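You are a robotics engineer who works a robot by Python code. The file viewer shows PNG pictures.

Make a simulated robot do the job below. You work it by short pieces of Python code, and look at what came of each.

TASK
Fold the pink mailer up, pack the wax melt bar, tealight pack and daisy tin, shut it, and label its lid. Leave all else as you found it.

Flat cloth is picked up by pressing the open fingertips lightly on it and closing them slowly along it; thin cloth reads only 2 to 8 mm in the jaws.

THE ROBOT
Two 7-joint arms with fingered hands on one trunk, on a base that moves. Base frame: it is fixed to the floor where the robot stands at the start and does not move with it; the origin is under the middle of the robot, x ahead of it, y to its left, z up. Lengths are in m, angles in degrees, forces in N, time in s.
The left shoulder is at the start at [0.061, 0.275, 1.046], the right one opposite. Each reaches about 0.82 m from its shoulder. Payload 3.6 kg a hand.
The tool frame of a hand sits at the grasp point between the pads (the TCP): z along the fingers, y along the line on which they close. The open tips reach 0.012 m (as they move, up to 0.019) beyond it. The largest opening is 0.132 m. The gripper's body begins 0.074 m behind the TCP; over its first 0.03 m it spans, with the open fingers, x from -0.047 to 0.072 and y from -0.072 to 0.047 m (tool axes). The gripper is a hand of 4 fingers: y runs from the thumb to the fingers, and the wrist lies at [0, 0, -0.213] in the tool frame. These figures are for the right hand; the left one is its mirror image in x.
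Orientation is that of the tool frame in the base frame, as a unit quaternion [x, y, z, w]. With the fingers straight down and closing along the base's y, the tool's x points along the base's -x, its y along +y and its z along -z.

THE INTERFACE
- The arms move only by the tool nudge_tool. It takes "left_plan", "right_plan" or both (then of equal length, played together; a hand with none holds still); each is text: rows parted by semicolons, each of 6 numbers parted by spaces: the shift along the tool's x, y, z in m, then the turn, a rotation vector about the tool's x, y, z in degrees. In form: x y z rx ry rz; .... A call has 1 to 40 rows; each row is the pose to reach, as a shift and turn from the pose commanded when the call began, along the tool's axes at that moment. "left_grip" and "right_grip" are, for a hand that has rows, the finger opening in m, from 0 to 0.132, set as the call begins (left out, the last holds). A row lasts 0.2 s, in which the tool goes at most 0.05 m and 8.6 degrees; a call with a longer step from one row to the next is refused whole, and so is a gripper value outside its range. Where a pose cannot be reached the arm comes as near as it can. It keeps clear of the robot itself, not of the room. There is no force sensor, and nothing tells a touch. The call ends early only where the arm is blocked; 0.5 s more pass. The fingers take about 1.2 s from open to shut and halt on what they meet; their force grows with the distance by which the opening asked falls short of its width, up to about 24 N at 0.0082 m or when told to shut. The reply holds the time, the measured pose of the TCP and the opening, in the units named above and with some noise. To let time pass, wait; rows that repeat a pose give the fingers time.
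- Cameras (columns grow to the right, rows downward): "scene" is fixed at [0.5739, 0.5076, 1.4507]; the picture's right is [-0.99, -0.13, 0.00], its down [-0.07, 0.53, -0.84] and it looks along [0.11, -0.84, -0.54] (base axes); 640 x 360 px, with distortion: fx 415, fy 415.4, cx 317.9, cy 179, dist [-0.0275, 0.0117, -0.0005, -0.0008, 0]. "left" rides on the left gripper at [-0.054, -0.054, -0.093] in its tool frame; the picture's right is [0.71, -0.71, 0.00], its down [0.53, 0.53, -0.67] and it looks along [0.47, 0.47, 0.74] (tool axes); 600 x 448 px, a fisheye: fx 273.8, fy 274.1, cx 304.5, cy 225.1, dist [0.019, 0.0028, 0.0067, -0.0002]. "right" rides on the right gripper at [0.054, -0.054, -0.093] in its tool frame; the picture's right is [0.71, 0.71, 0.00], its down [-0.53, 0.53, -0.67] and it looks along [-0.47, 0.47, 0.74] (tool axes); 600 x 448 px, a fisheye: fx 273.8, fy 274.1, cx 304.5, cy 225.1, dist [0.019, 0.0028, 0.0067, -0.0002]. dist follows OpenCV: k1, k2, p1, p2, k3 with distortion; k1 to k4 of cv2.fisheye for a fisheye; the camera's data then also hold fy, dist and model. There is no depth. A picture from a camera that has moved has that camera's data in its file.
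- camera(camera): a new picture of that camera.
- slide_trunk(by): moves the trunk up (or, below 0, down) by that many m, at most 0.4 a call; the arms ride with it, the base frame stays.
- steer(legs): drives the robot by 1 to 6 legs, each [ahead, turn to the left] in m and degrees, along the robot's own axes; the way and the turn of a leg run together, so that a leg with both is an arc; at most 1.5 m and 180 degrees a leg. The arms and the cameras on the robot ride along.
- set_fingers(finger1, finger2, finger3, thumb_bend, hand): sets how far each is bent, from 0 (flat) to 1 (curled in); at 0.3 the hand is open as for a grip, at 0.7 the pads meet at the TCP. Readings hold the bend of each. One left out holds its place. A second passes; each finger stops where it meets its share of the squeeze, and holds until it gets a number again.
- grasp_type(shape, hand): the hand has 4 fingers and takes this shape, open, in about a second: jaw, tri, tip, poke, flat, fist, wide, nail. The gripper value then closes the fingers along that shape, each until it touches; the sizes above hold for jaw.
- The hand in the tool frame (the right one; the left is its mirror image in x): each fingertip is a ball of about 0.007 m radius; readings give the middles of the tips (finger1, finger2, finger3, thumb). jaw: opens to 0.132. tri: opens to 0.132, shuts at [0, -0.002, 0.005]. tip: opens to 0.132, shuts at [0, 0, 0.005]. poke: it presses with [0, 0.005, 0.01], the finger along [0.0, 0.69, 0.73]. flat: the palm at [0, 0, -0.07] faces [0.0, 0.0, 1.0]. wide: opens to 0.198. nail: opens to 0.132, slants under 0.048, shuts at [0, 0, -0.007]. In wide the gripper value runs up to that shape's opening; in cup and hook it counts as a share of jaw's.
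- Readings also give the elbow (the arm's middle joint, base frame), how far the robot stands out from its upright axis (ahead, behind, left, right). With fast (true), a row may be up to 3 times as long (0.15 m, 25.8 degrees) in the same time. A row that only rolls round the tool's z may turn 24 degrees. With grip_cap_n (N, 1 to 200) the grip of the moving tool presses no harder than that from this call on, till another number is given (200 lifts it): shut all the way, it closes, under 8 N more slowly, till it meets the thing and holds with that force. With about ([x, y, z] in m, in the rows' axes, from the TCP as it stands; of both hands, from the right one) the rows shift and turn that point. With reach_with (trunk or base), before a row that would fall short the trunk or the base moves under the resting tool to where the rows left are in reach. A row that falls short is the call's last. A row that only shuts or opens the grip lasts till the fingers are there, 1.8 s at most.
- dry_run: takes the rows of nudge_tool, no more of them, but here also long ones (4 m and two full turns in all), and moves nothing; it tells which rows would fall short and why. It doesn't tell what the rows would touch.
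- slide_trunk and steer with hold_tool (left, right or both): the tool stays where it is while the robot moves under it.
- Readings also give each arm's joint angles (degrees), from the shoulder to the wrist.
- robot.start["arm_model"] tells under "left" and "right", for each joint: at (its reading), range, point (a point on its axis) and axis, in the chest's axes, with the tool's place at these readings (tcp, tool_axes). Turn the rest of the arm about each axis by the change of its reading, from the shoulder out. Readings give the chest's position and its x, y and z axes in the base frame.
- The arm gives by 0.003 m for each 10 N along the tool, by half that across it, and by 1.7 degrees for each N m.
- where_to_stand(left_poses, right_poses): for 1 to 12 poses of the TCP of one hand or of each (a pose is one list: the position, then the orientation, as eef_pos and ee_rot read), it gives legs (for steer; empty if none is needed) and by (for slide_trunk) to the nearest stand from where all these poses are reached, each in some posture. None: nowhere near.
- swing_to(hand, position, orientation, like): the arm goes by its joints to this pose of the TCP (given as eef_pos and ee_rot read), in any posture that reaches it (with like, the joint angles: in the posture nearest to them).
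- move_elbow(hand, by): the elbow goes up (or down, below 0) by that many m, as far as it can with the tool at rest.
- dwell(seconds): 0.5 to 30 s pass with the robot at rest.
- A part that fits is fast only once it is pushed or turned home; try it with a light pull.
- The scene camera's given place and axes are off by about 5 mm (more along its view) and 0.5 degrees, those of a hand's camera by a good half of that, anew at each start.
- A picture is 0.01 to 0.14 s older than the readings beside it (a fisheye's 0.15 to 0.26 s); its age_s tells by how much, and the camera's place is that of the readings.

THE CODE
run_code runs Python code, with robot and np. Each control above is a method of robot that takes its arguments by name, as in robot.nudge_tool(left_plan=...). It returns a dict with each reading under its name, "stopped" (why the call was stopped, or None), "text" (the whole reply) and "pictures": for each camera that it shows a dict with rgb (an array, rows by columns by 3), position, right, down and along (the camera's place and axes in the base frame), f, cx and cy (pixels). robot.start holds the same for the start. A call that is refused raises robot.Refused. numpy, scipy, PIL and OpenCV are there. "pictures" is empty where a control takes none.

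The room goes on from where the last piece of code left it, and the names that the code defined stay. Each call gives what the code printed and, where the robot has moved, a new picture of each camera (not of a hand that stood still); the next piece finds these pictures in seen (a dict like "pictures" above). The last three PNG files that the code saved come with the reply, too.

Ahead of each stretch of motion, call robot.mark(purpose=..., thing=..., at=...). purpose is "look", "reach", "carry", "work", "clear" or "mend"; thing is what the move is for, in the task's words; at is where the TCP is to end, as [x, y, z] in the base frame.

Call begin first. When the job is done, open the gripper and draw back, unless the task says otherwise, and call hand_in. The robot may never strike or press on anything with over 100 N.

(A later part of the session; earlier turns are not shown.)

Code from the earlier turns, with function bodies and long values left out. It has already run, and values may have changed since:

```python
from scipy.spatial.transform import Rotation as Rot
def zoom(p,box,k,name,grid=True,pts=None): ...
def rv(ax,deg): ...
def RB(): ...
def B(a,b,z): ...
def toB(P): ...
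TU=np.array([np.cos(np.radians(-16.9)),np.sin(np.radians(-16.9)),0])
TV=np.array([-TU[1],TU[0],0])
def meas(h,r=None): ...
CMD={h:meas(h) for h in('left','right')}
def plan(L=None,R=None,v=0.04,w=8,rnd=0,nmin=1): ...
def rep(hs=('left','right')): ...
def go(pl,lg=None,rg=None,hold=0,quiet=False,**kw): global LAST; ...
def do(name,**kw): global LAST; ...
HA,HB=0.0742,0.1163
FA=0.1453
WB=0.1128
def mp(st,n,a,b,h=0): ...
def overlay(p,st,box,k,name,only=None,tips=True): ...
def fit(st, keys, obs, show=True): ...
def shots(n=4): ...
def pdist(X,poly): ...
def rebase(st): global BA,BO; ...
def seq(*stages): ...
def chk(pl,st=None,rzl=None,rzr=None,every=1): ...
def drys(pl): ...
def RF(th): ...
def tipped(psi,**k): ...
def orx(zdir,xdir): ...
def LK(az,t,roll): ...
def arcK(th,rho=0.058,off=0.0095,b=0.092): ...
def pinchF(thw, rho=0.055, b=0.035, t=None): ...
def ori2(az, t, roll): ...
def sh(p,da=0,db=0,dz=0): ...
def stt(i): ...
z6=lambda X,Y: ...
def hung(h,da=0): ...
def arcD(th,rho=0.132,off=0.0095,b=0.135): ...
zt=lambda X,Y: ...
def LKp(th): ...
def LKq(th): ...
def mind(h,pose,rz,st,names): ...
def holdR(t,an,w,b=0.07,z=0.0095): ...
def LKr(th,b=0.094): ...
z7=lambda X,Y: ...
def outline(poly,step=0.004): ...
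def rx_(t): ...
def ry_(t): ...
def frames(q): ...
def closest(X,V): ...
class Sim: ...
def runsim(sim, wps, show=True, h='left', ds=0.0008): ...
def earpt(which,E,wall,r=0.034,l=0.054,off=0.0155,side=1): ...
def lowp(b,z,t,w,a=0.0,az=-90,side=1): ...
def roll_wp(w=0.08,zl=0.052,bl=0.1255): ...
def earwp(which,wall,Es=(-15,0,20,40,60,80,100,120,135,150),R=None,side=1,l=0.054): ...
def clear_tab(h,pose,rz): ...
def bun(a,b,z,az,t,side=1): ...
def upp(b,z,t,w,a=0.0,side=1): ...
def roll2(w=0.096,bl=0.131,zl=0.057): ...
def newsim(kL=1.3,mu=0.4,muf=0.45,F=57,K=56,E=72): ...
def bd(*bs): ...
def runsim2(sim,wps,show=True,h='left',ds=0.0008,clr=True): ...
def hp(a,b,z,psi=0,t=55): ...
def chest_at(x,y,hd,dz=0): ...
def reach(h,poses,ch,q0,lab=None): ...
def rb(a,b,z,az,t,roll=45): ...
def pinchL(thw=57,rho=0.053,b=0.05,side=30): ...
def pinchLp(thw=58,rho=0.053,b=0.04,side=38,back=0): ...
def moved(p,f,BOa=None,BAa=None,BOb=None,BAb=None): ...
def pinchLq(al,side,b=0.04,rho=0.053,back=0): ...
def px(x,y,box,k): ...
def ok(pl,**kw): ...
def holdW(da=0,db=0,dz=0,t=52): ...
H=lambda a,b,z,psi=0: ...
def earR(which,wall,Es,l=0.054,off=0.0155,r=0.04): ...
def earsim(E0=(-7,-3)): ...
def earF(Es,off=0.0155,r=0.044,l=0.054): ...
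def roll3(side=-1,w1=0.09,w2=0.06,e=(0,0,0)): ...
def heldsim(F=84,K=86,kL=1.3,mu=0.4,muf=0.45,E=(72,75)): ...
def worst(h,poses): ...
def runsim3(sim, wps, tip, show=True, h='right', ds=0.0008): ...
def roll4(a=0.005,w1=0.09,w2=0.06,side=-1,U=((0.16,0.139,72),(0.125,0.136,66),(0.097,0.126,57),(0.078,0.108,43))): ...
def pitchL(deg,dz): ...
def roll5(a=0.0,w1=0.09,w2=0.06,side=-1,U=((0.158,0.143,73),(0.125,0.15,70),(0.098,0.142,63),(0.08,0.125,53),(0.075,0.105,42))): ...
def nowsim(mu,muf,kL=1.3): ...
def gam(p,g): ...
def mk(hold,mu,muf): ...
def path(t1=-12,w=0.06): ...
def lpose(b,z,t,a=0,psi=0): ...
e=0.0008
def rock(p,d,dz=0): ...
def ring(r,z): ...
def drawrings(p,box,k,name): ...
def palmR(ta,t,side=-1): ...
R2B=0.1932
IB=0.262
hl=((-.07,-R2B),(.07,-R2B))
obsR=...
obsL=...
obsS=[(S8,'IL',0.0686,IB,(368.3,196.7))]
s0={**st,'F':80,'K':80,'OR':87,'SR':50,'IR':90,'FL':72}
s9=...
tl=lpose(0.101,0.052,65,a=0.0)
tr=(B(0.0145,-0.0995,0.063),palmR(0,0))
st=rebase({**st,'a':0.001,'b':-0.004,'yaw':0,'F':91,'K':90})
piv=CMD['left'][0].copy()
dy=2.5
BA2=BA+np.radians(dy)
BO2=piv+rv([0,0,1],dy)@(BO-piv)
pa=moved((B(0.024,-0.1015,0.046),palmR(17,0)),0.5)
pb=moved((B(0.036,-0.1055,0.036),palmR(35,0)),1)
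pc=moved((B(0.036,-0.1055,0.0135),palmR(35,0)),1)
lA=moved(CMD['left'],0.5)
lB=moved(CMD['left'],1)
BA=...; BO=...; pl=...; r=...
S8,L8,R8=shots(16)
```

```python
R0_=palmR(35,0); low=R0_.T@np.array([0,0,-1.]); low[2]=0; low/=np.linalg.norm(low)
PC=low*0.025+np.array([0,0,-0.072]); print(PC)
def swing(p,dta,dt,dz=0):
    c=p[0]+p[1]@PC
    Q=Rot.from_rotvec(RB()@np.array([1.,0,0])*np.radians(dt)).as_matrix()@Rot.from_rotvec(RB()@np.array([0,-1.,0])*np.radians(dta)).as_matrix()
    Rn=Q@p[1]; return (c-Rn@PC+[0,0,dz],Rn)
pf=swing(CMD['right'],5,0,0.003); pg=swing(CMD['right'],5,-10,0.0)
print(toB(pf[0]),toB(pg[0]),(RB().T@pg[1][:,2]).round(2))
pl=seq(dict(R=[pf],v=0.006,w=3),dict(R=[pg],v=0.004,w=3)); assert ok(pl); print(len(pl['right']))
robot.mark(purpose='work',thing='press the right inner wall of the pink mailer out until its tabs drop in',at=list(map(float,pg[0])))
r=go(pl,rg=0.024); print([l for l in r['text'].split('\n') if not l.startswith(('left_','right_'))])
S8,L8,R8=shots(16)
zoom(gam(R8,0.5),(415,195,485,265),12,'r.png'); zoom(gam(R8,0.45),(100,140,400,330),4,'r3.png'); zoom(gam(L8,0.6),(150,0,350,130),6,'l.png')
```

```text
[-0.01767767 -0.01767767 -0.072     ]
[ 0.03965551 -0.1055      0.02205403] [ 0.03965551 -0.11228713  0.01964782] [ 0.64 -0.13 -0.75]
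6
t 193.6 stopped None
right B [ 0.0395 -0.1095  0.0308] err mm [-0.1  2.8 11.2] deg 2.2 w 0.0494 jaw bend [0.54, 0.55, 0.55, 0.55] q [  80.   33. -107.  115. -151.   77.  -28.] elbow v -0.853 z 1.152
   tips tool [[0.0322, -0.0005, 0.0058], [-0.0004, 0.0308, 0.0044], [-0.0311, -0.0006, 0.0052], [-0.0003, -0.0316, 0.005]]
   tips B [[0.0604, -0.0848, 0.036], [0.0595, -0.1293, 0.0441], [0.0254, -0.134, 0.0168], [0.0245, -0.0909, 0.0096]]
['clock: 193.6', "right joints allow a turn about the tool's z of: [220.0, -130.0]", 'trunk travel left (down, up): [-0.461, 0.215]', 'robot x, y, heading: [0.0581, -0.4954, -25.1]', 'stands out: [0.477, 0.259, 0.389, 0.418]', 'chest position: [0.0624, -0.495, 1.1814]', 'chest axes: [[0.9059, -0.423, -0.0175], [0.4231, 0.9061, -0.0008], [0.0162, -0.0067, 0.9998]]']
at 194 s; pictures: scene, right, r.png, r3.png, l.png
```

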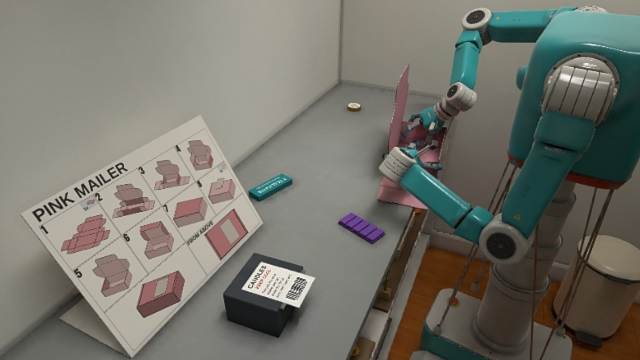

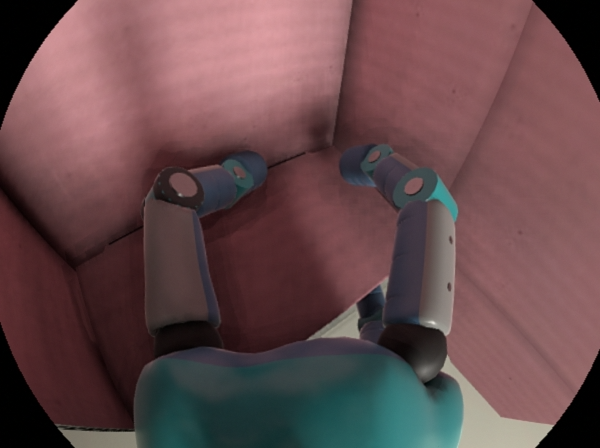

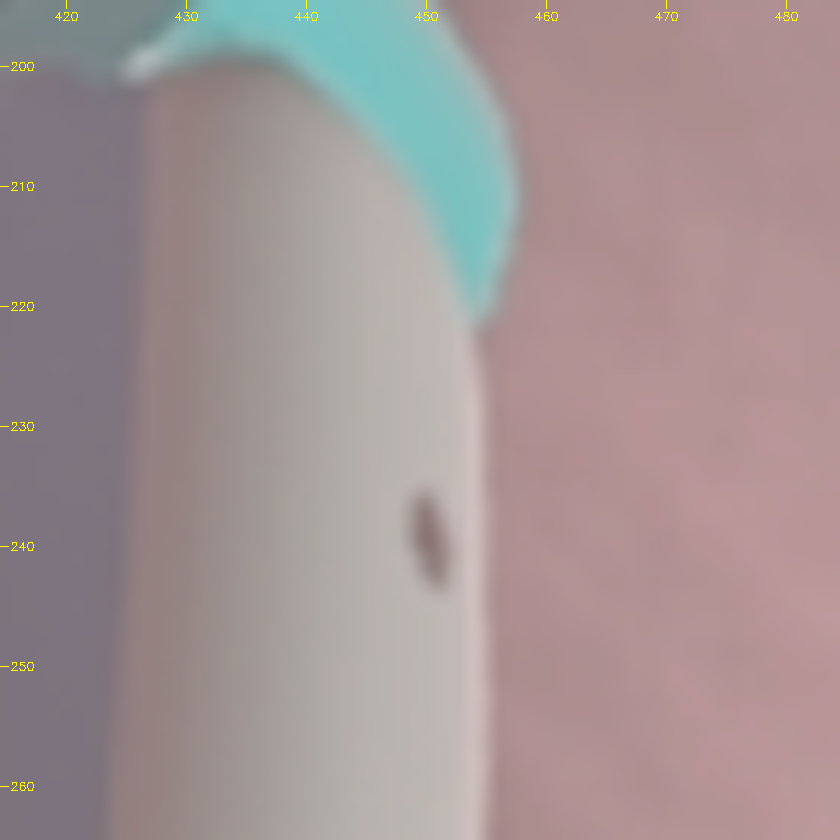

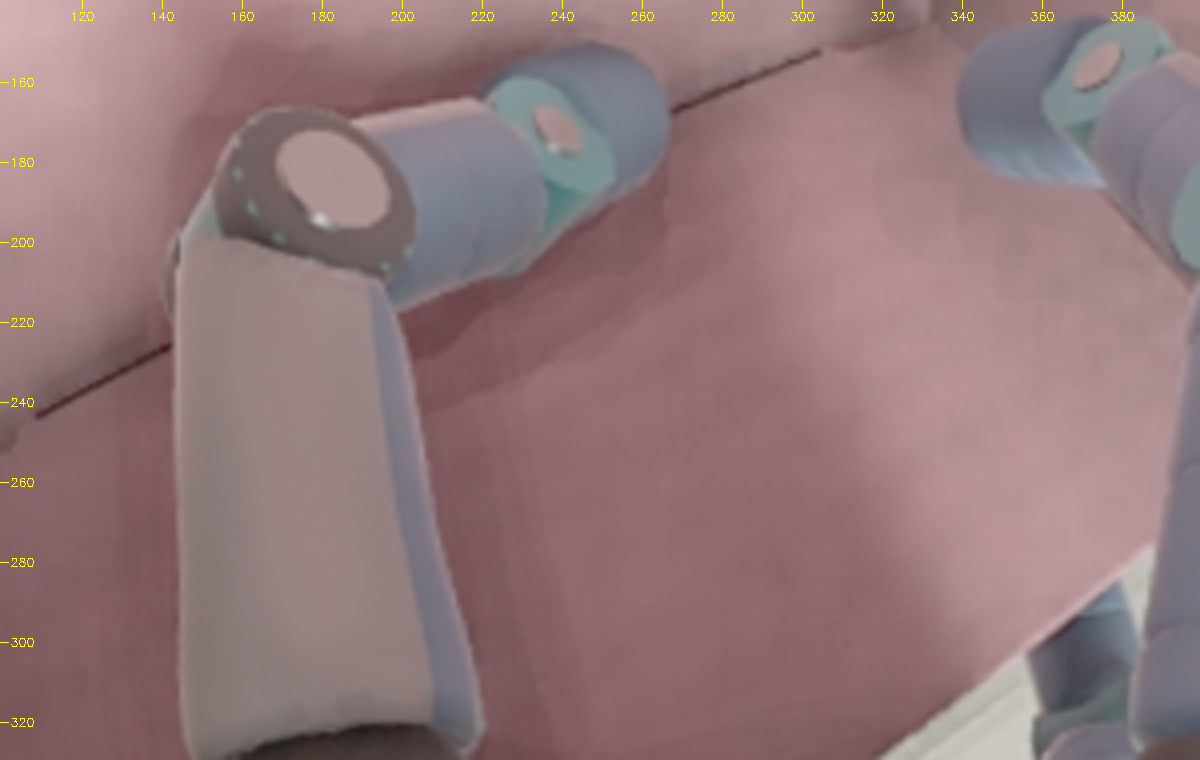

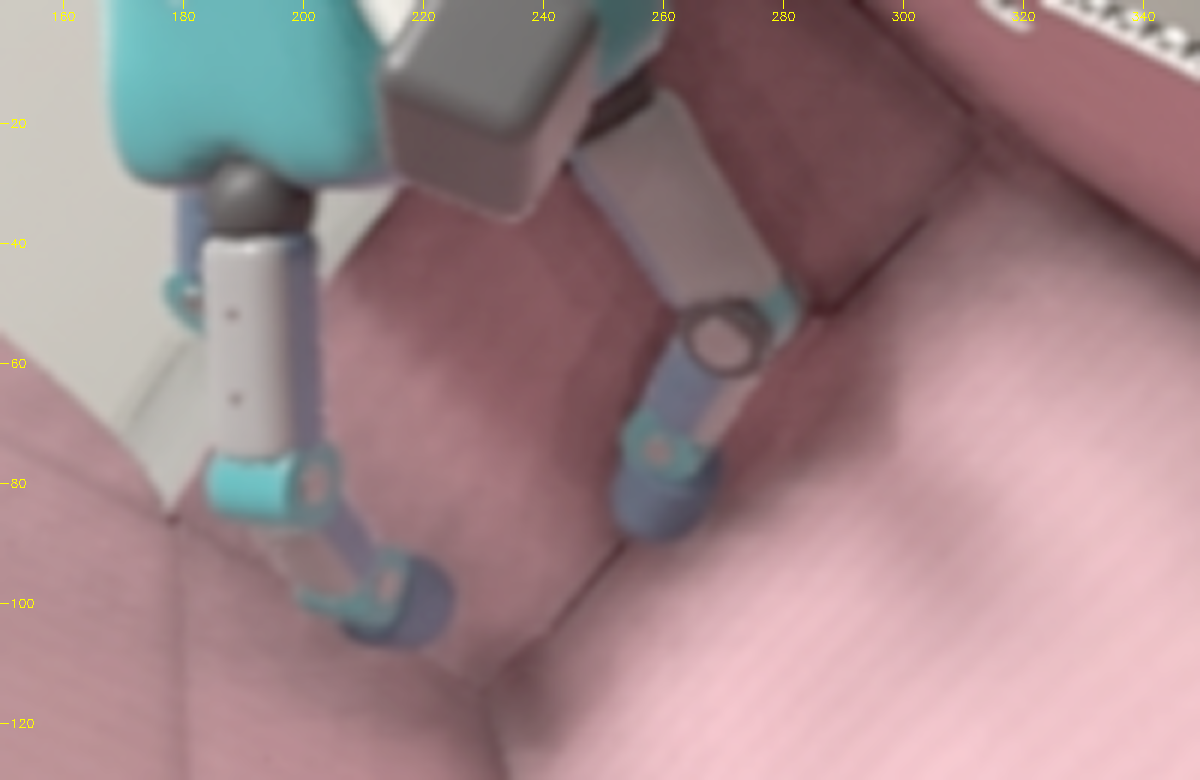

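```python
pl=plan(R=[sh(CMD['right'],0,0,0.008)],v=0.006,w=3); assert ok(pl)
r=go(pl)
r=do('set_fingers',finger1=0.7,thumb_bend=0.7,finger2=0.55,finger3=0.55,hand='right'); rep()
S8,L8,R8=shots(16)
zoom(gam(R8,0.5),(415,195,485,265),12,'r.png'); zoom(gam(R8,0.45),(70,130,370,320),4,'r3.png'); zoom(gam(L8,0.6),(150,0,350,130),6,'l.png')
```

```text
t 194.4 stopped None
right B [ 0.0393 -0.1118  0.0324] err mm [-0.4  0.5  4.8] deg 1.3 w 0.0489 jaw bend [0.54, 0.55, 0.55, 0.55] q [  80.   33. -107.  116. -152.   78.  -28.] elbow v -0.854 z 1.151
   tips tool [[0.0322, -0.0005, 0.0058], [-0.0004, 0.0308, 0.0044], [-0.0322, 0.0002, 0.0057], [-0.0002, -0.0311, 0.0061]]
   tips B [[0.0603, -0.0873, 0.0379], [0.0589, -0.1318, 0.046], [0.0253, -0.1376, 0.0179], [0.0257, -0.0934, 0.0104]]
t 195.5 stopped None
left B [-0.0002  0.1076  0.0527] err mm [0.8 2.6 0.7] deg 0.2 w 0.0689 fingers bend [0.6, 0.23, 0.73, 0.3] q [   3.   10.   -6.  109. -110.   82. -154.] elbow v -0.138 z 0.874
   tips tool [[-0.0228, -0.0004, 0.0061], [0.0001, 0.0787, 0.0033], [0.0019, -0.0005, 0.0022], [0.0007, -0.0814, 0.002]]
   tips B [[-0.0006, 0.0924, 0.0708], [0.0785, 0.1044, 0.0511], [-0.0007, 0.1064, 0.05], [-0.0816, 0.1063, 0.0514]]
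right B [ 0.0391 -0.1118  0.0321] err mm [-0.6  0.4  4.5] deg 1.3 w 0.0095 fingers bend [0.62, 0.55, 0.55, 0.68] q [  80.   33. -107.  115. -151.   78.  -28.] elbow v -0.854 z 1.151
   tips tool [[0.0174, -0.0006, 0.0086], [-0.0004, 0.0308, 0.0044], [-0.0308, -0.0001, 0.0061], [-0.0006, -0.0169, 0.009]]
   tips B [[0.0536, -0.0991, 0.0306], [0.0587, -0.1318, 0.0457], [0.0259, -0.1365, 0.0177], [0.035, -0.103, 0.0156]]
at 196 s; pictures: scene, right, r.png, r3.png, l.png
```

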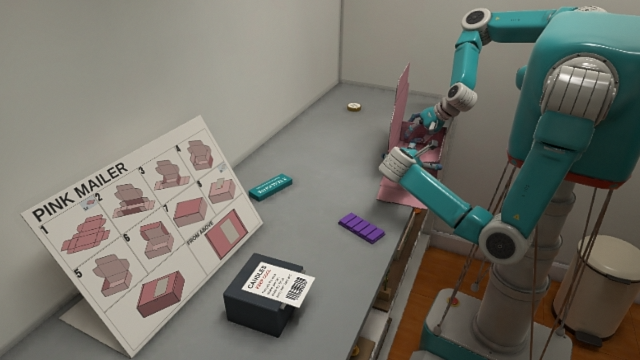

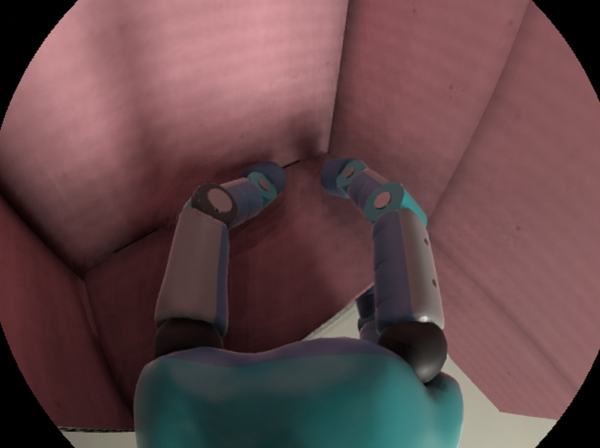

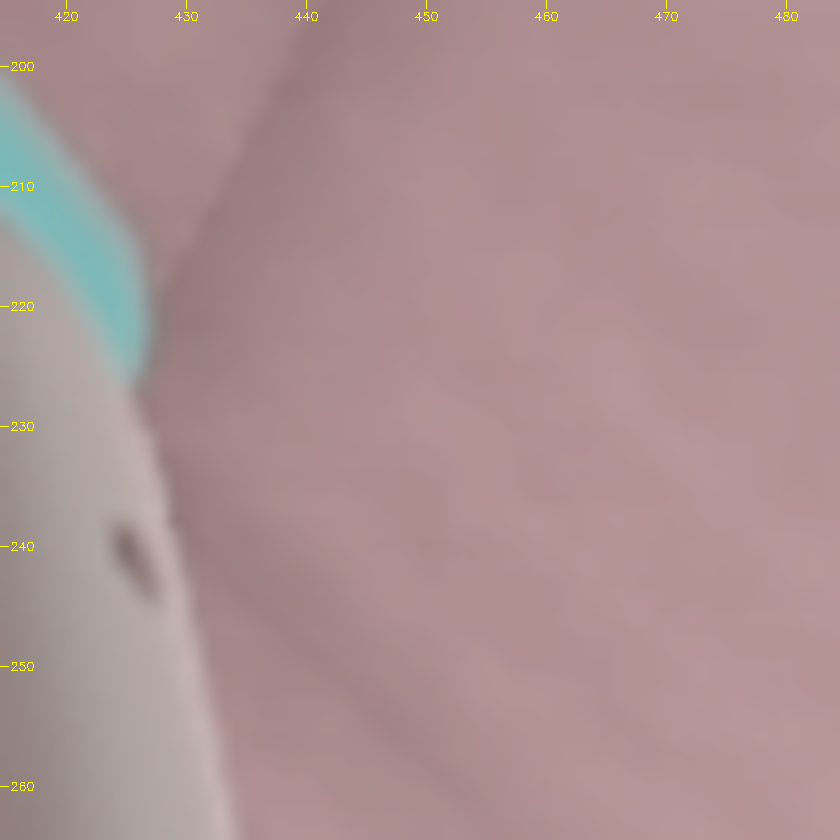

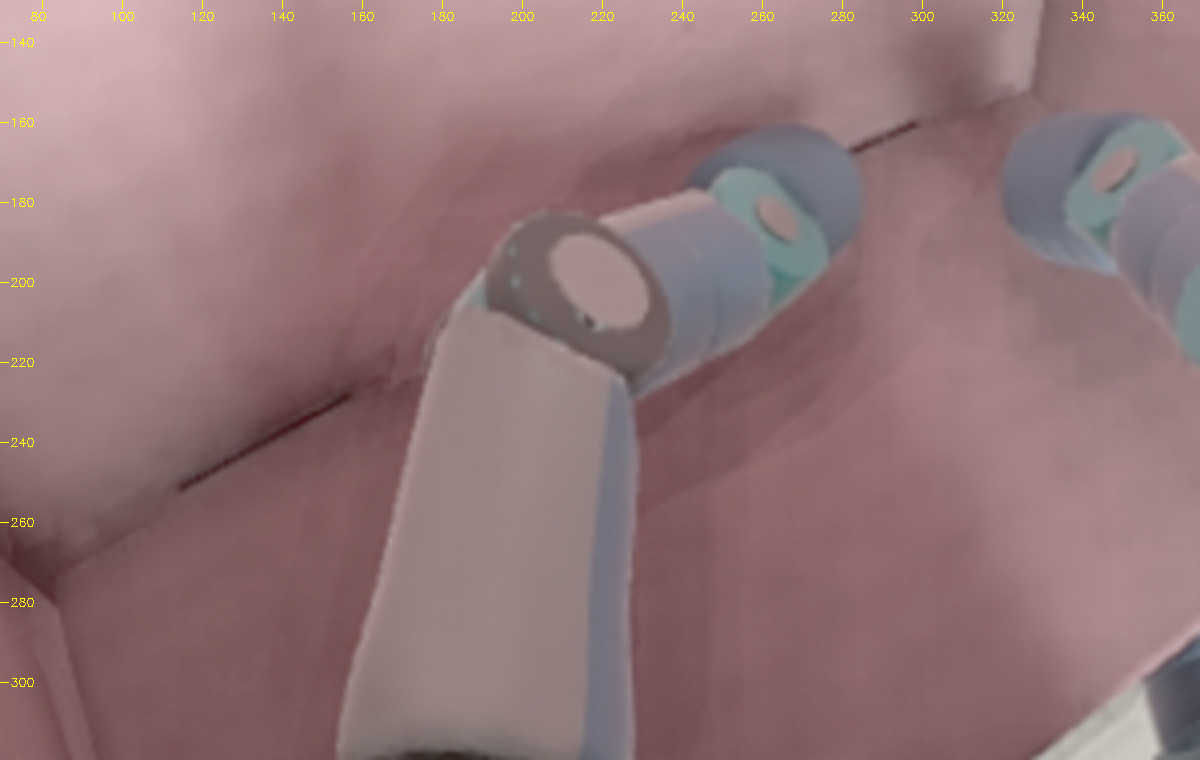

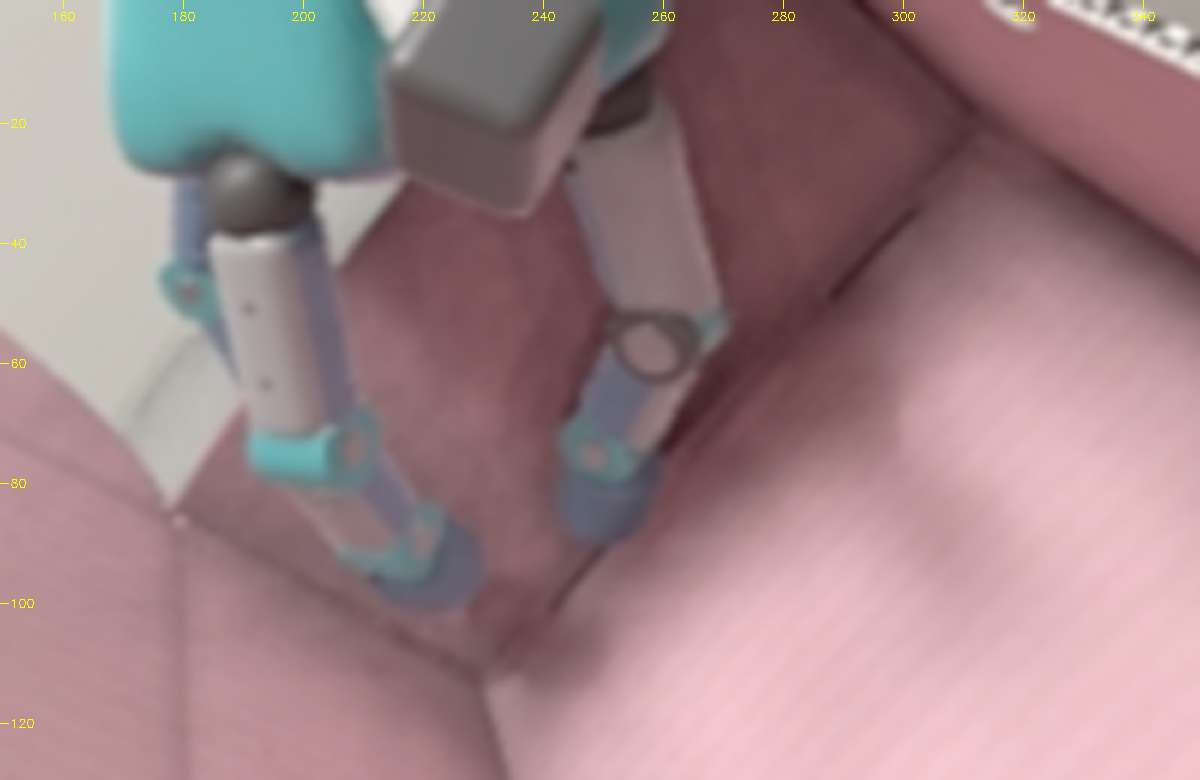

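```python
zoom(gam(R8,0.5),(0,0,600,448),2,'r.png'); zoom(gam(L8,0.6),(200,200,400,320),5,'l.png')
```

```text
at 196 s; pictures: r.png, l.png
```

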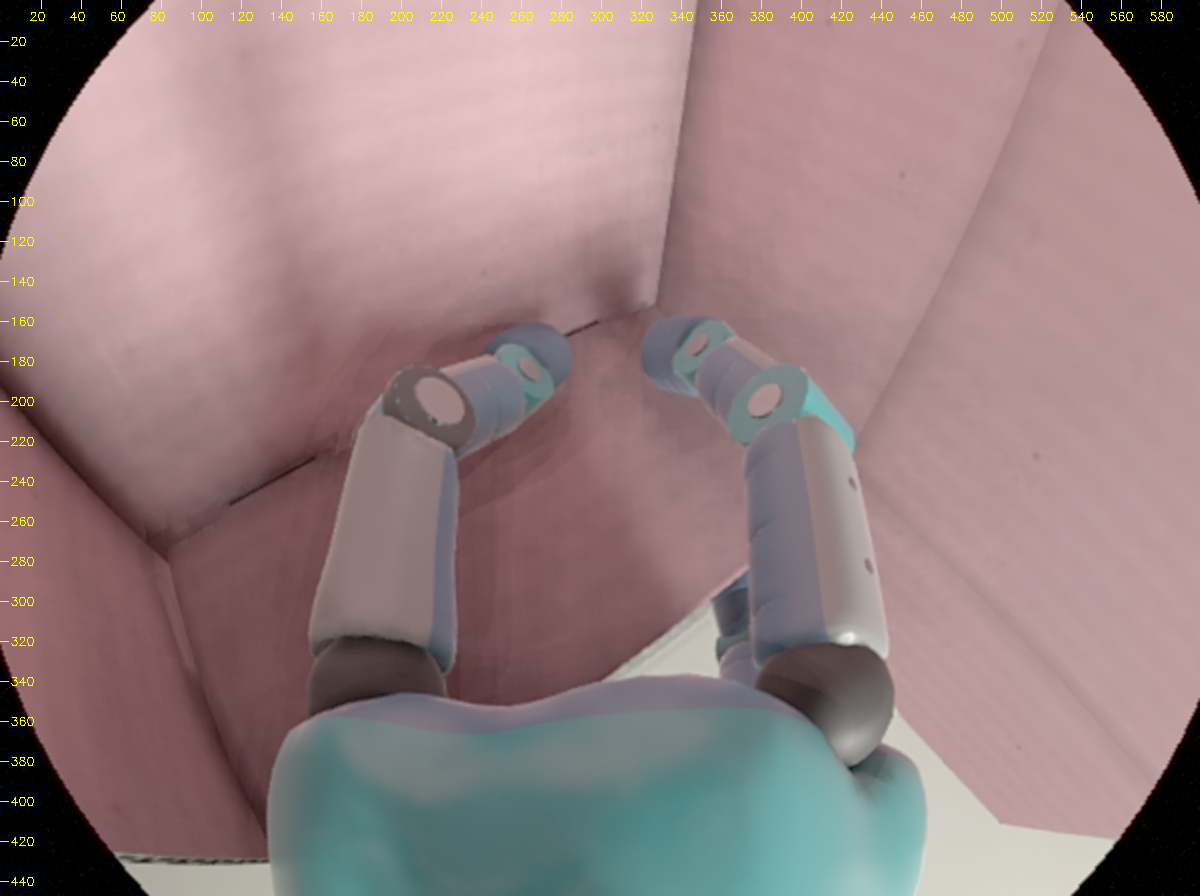

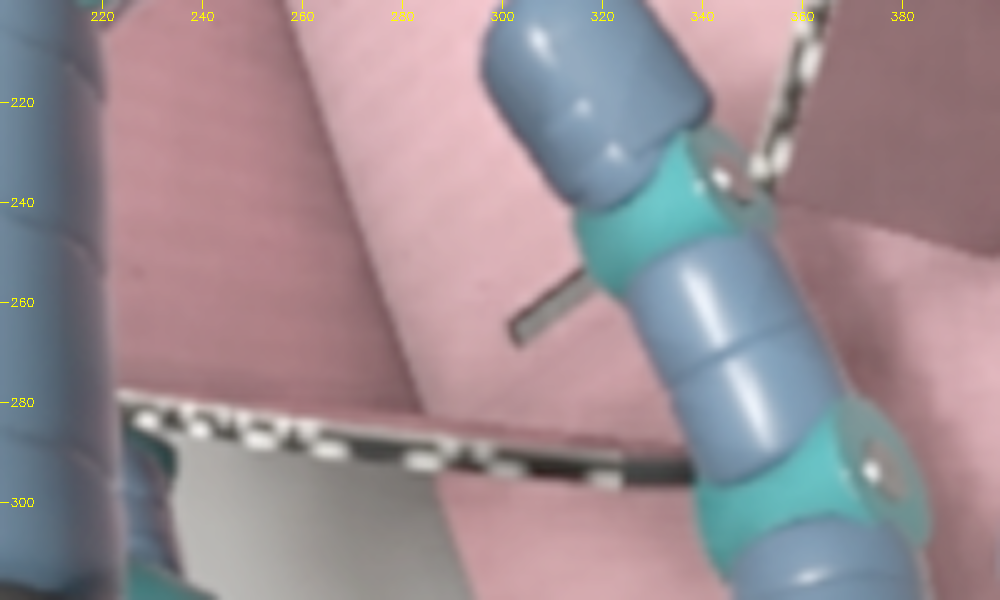

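```python
obsR=[(R8,'IR',-0.0686,-IB,(84,272)),(R8,'IR',0.0686,-IB,(324,153.5)),(R8,'IR',*hl,(310,335)),(R8,'IR',*hl,(370,284)),
(R8,'F',(-FA,-.1),(-FA,.1),(65,428)),(R8,'F',(-FA,-.1),(-FA,.1),(130,430)),(R8,'K',(FA,-.1),(FA,.1),(528,5)),(R8,'K',(FA,-.1),(FA,.1),(432,213)),
(R8,'base',(-HA+e,-.1),(-HA+e,.1),(5,197)),(R8,'base',(-HA+e,-.1),(-HA+e,.1),(76,273)),(R8,'base',(HA-e,-.1),(HA-e,.1),(348,5)),(R8,'base',(HA-e,-.1),(HA-e,.1),(328,150)),
(R8,'lid',(0.15,-0.104),(0.28,-0.104),(440,244)),(R8,'lid',(0.15,-0.104),(0.28,-0.104),(575,387)),(R8,'DR',0.212,-0.167,(500,411))]
obsL=[(L8,'IR',0.0686,-IB,(231,112)),(L8,'IR',-0.0686,-IB,(311,22)),(L8,'base',0.055,0.1099,(302,266.5)),(L8,'IR',0.0715,-R2B,(178,84)),
(L8,'base',(HA-e,-.1),(HA-e,.1),(284,280)),(L8,'base',(HA-e,-.1),(HA-e,.1),(233,125)),(L8,'base',(-HA+e,-.1),(-HA+e,.1),(345,41)),(L8,'K',(FA,-.1),(FA,.1),(179,120))]
s0={**st,'F':90,'K':90,'OR':89,'SR':65,'IR':112,'lid':0}
for o in(obsR,obsL,obsR+obsL):
    s9=fit(s0,['a','b','yaw','F','K','OR','SR','IR','lid'],o); z_={**s9,'a':0,'b':0,'yaw':0}; print(mp(z_,'IR',0,-R2B).round(4),mp(z_,'IR',0,-IB).round(4),'in hand frame',mp(s9,'IR',0.035,-IB).round(4))
```

```text
{'a': 0.0025, 'b': 0.0147, 'yaw': 2.2, 'F': 92.7, 'K': 98.9, 'OR': 72.0, 'SR': 47.2, 'IR': 140.2, 'lid': -2.0} res [ 5.5  3.   3.6  0.3  0.3  0.4  6.6  6.7  1.3  3.1  0.4  2.  15.   2.5
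 59.8]
[ 0.     -0.1353  0.0747] [ 0.     -0.1227  0.007 ] in hand frame [ 0.0421 -0.1066  0.007 ]
{'a': 0.0012, 'b': -0.0069, 'yaw': 4.4, 'F': 90.0, 'K': 94.4, 'OR': 86.2, 'SR': 117.2, 'IR': 56.7, 'lid': 0.0} res [1.  0.4 0.4 0.9 0.3 1.8 2.5 0. ]
[ 0.     -0.1155  0.0704] [ 0.     -0.1036  0.0026] in hand frame [ 0.0441 -0.1075  0.0026]
{'a': 0.0005, 'b': 0.0027, 'yaw': 3.8, 'F': 92.6, 'K': 95.4, 'OR': 80.4, 'SR': 75.3, 'IR': 104.3, 'lid': -0.9} res [ 4.1  2.7  4.7  1.1  0.1  0.2  3.6  3.1  2.8  1.8  1.9  1.2  5.5  1.4
 64.1  3.1  2.8 13.2  2.3  1.4  1.2  3.   1.1]
[ 0.     -0.1226  0.0744] [ 0.     -0.1107  0.0066] in hand frame [ 0.0427 -0.1054  0.0066]
at 196 s; pictures: none, as the robot has not moved
```

```python
obsR[-1]=(R8,'DR',0.2613,-0.167,(500,411))
for o in(obsR,obsR[:-1],obsR+obsL):
    s9=fit(s0,['a','b','yaw','F','K','OR','SR','IR','lid','DR'],o); z_={**s9,'a':0,'b':0,'yaw':0}; print(mp(z_,'IR',0,-R2B).round(4),mp(z_,'IR',0,-IB).round(4),'in hand frame',mp(s9,'IR',0.035,-IB).round(4),mp(s9,'base',0.035,-0.1099).round(4))
overlay(gam(R8,0.6),s9,(0,0,600,448),2,'r.png',only=['base','F','K','IR','lid','DR'])
overlay(S8,s9,(340,50,480,230),5,'z.png')
```

```text
{'a': 0.0032, 'b': -0.0053, 'yaw': 3.0, 'F': 91.8, 'K': 92.2, 'OR': 86.3, 'SR': 75.2, 'IR': 98.0, 'lid': -0.9, 'DR': -1.2} res [3.  3.7 3.7 0.  0.1 0.1 1.  0.1 0.2 0.6 0.7 0.4 0.5 0.1 0.9]
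[ 0.     -0.1152  0.0747] [ 0.     -0.1027  0.007 ] in hand frame [ 0.0435 -0.106   0.007 ] [ 0.0438 -0.1132  0.002 ]
{'a': 0.0032, 'b': -0.004, 'yaw': 2.9, 'F': 91.8, 'K': 92.9, 'OR': 85.2, 'SR': 75.3, 'IR': 99.0, 'lid': -1.4, 'DR': 0.0} res [3.  3.7 3.6 0.  0.1 0.1 0.5 0.6 0.3 0.6 0.8 0.4 0.  0. ]
[ 0.     -0.1165  0.0747] [ 0.    -0.104  0.007] in hand frame [ 0.0434 -0.106   0.007 ] [ 0.0438 -0.1119  0.002 ]
{'a': 0.0015, 'b': -0.0066, 'yaw': 3.9, 'F': 92.1, 'K': 92.3, 'OR': 87.1, 'SR': 79.6, 'IR': 92.7, 'lid': -1.1, 'DR': -0.2} res [3.3 3.9 4.8 1.2 0.2 0.3 0.  0.2 1.4 0.5 1.1 0.3 0.6 0.1 0.8 3.2 2.6 1.9
 2.2 1.6 1.6 2.4 1.7]
[ 0.     -0.1141  0.0742] [ 0.     -0.1014  0.0066] in hand frame [ 0.0434 -0.1053  0.0066] [ 0.044  -0.1139  0.002 ]
at 196 s; pictures: r.png, z.png
```

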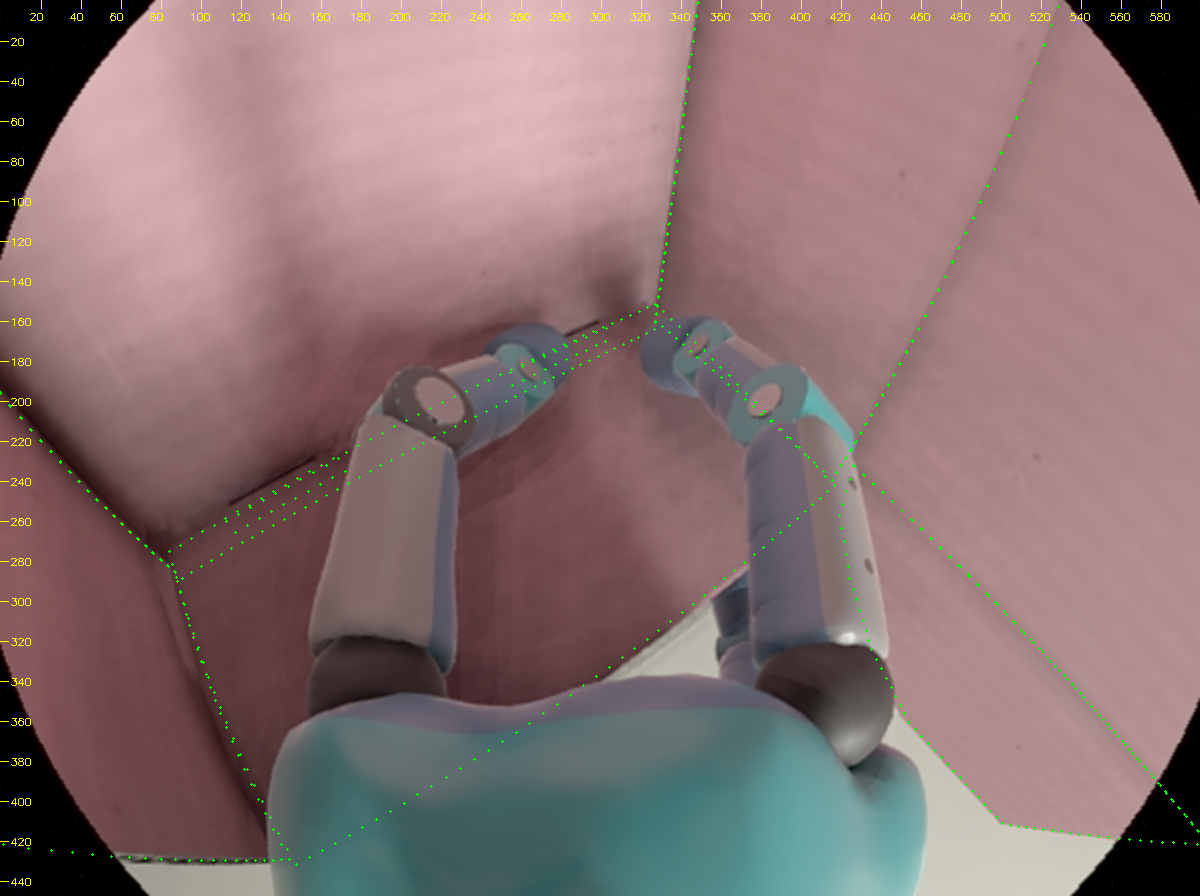

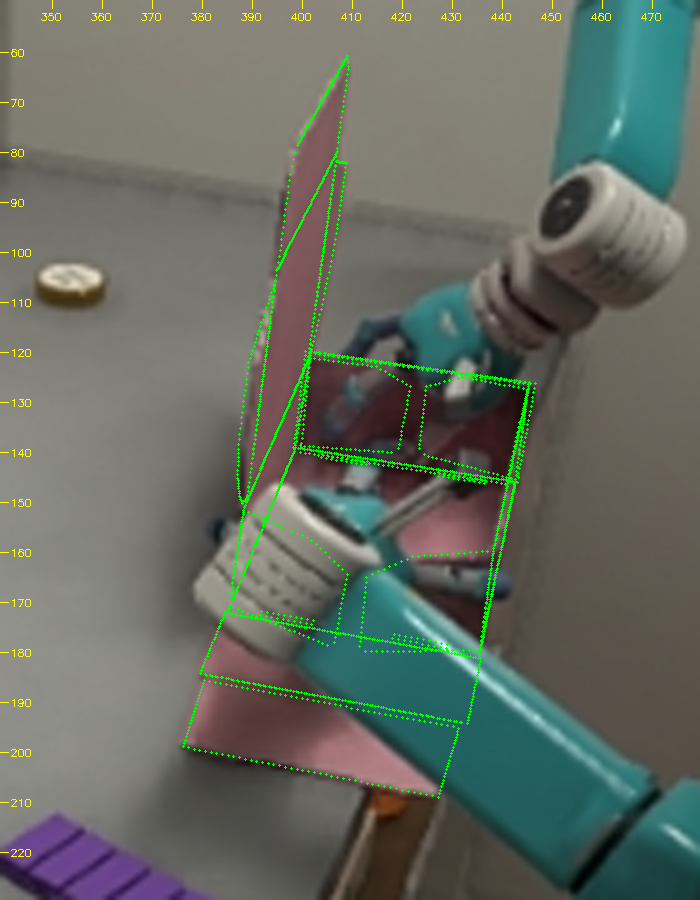

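```python
st=rebase({**s9,'a':0.002,'b':-0.006,'yaw':3.4}); print(toB(CMD['right'][0]),toB(CMD['left'][0]))
ph=(B(0.034,-0.1125,0.0375),palmR(38,-3))
pl=plan(R=[sh(CMD['right'],0,0,0.007),ph],v=0.005,w=4); assert ok(pl); print(len(pl['right']))
robot.mark(purpose='work',thing='press the right inner wall of the pink mailer out against the ears',at=list(map(float,ph[0])))
r=go(pl,rg=0.0,grip_cap_n=12,hold=1); rep(('left',))
S8,L8,R8=shots(16)
zoom(gam(R8,0.5),(405,185,485,265),10,'r.png'); zoom(gam(R8,0.45),(80,140,380,330),4,'r3.png'); zoom(gam(L8,0.6),(150,0,350,130),6,'l.png')
```

```text
[ 0.03128573 -0.10833326  0.02764782] [0.00358829 0.11098254 0.052     ]
4
t 197.0 stopped None
right B [ 0.0342 -0.113   0.0382] err mm [ 0.2 -0.5  0.7] deg 0.4 w 0.0138 jaw bend [0.71, 0.63, 0.62, 0.68] q [  79.   39. -106.  118. -154.   70.  -27.] elbow v -0.881 z 1.157
   tips tool [[0.0049, -0.0003, 0.0053], [0.0001, 0.02, 0.0043], [-0.0215, -0.0003, 0.0028], [0.0007, -0.0058, 0.0043]]
   tips B [[0.0401, -0.1097, 0.0359], [0.0475, -0.1274, 0.0441], [0.0231, -0.1281, 0.0271], [0.0341, -0.1086, 0.0324]]
t 197.0 stopped None
left B [0.004  0.1129 0.052 ] err mm [ 0.5  1.9 -0. ] deg 0.0 w 0.0696 fingers bend [0.6, 0.26, 0.74, 0.3] q [   2.   10.   -6.  110. -110.   82. -154.] elbow v -0.138 z 0.877
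   tips tool [[-0.0228, -0.0004, 0.0061], [0.0002, 0.0748, 0.0065], [0.0013, -0.0001, 0.0002], [0.0007, -0.0814, 0.002]]
   tips B [[0.0028, 0.0977, 0.0701], [0.0784, 0.1026, 0.049], [0.004, 0.1132, 0.0507], [-0.0773, 0.1162, 0.0506]]
at 197 s; pictures: scene, right, r.png, r3.png, l.png
```

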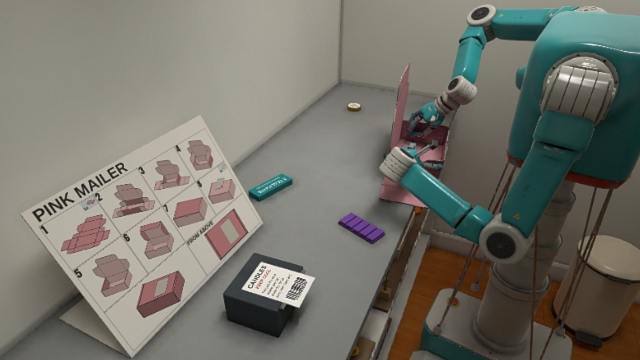

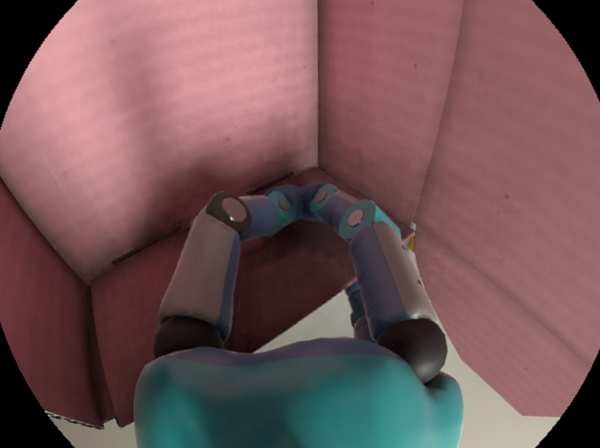

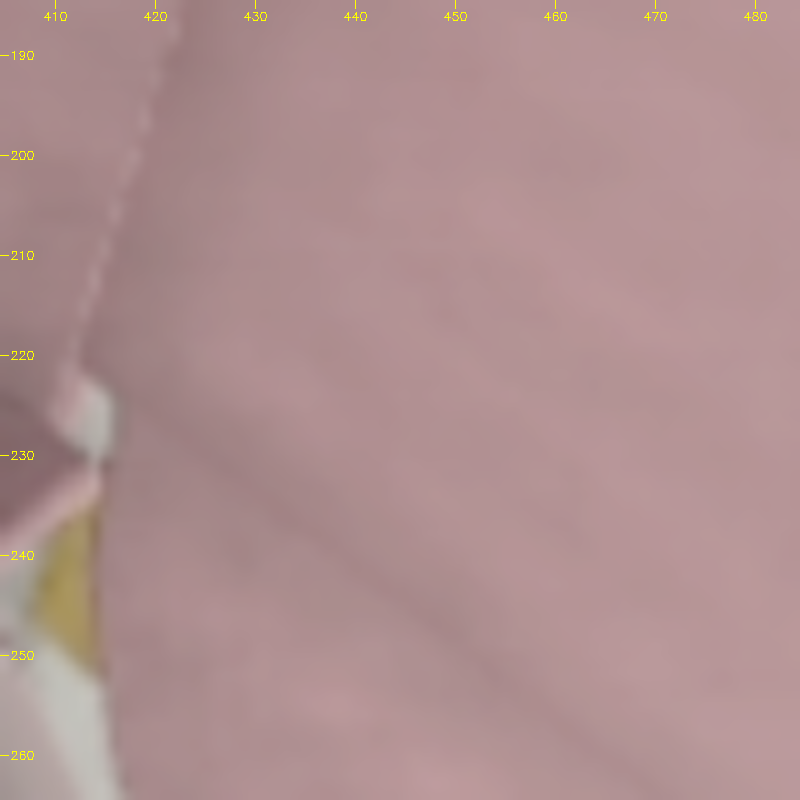

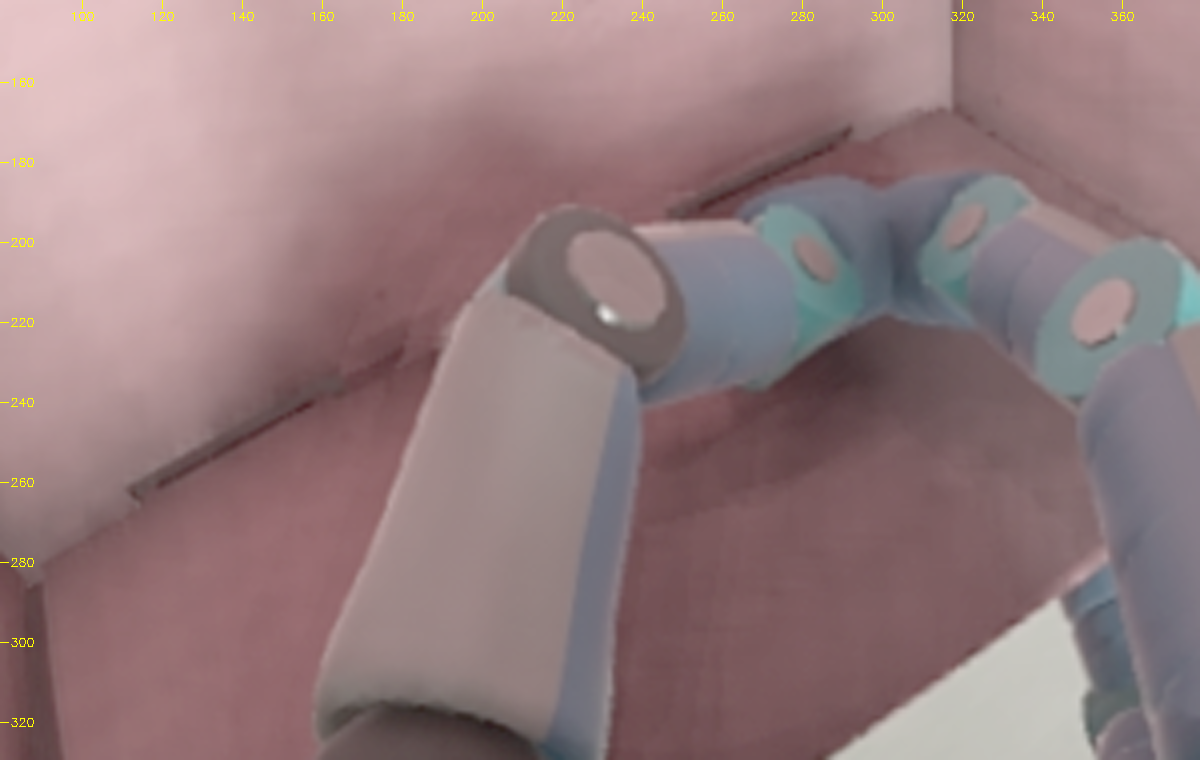

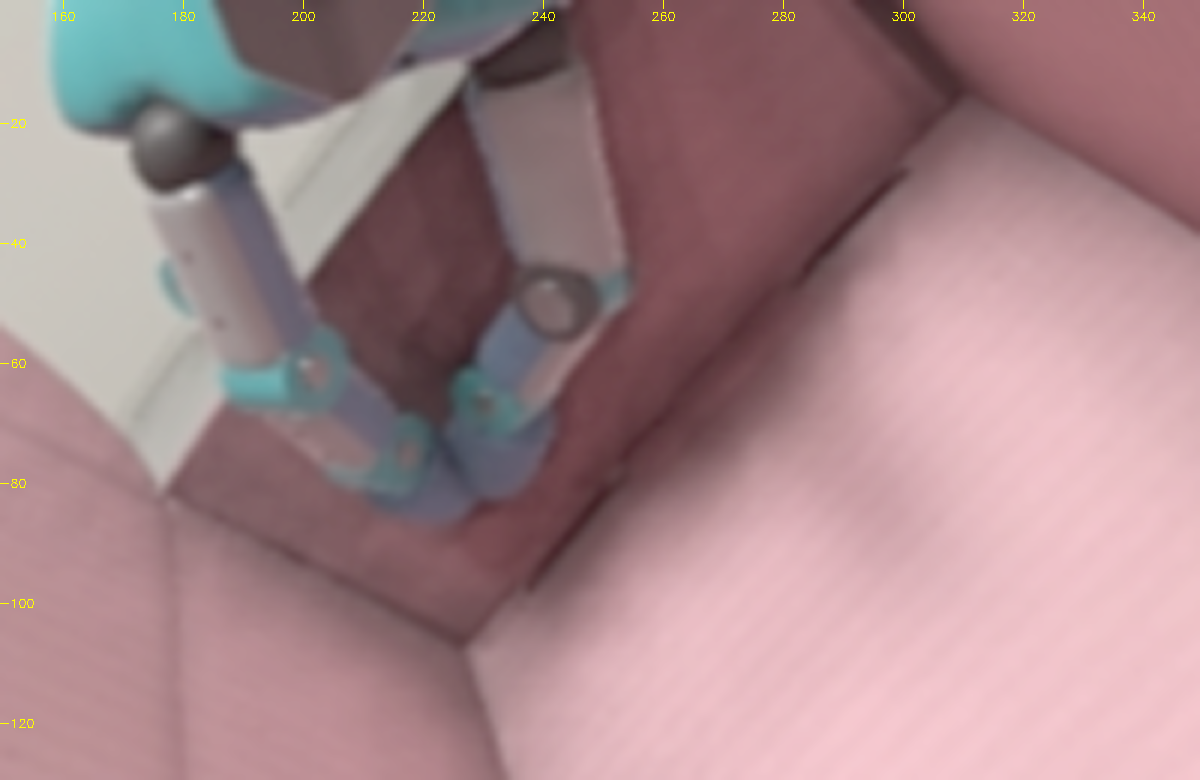

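```python
pi_=(B(0.034,-0.1135,0.018),palmR(38,-3))
pl=plan(R=[pi_],v=0.005,w=4); assert ok(pl); print(len(pl['right']))
robot.mark(purpose='work',thing='press the top of the right wall of the pink mailer down with the palm',at=list(map(float,pi_[0])))
r=go(pl,hold=1); print([l for l in r['text'].split('\n') if not l.startswith(('left_','right_'))])
S8,L8,R8=shots(24)
zoom(gam(R8,0.5),(395,205,455,265),12,'r.png'); zoom(gam(R8,0.45),(80,140,380,330),4,'r3.png'); zoom(gam(R8,0.45),(95,225,185,295),12,'r2.png')
```

```text
4
t 198.3 stopped None
right B [ 0.034  -0.1122  0.0329] err mm [-0.   1.3 14.9] deg 0.9 w 0.0137 jaw bend [0.7, 0.63, 0.63, 0.68] q [  79.   38. -106.  116. -153.   69.  -27.] elbow v -0.875 z 1.158
   tips tool [[0.0055, 0.0002, 0.0065], [0.0001, 0.02, 0.0043], [-0.0201, -0.0006, 0.0023], [0.0007, -0.0058, 0.0043]]
   tips B [[0.0413, -0.1089, 0.03], [0.0473, -0.1266, 0.0389], [0.0232, -0.1261, 0.0229], [0.0339, -0.1079, 0.0271]]
['clock: 198.3', "right joints allow a turn about the tool's z of: [230.0, -190.0]", 'trunk travel left (down, up): [-0.461, 0.215]', 'robot x, y, heading: [0.0582, -0.4954, -25.1]', 'stands out: [0.476, 0.259, 0.387, 0.447]', 'chest position: [0.0622, -0.4965, 1.1828]', 'chest axes: [[0.906, -0.423, -0.0166], [0.4231, 0.9061, -0.0003], [0.0152, -0.0067, 0.9999]]']
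at 198 s; pictures: scene, right, r.png, r3.png, r2.png
```

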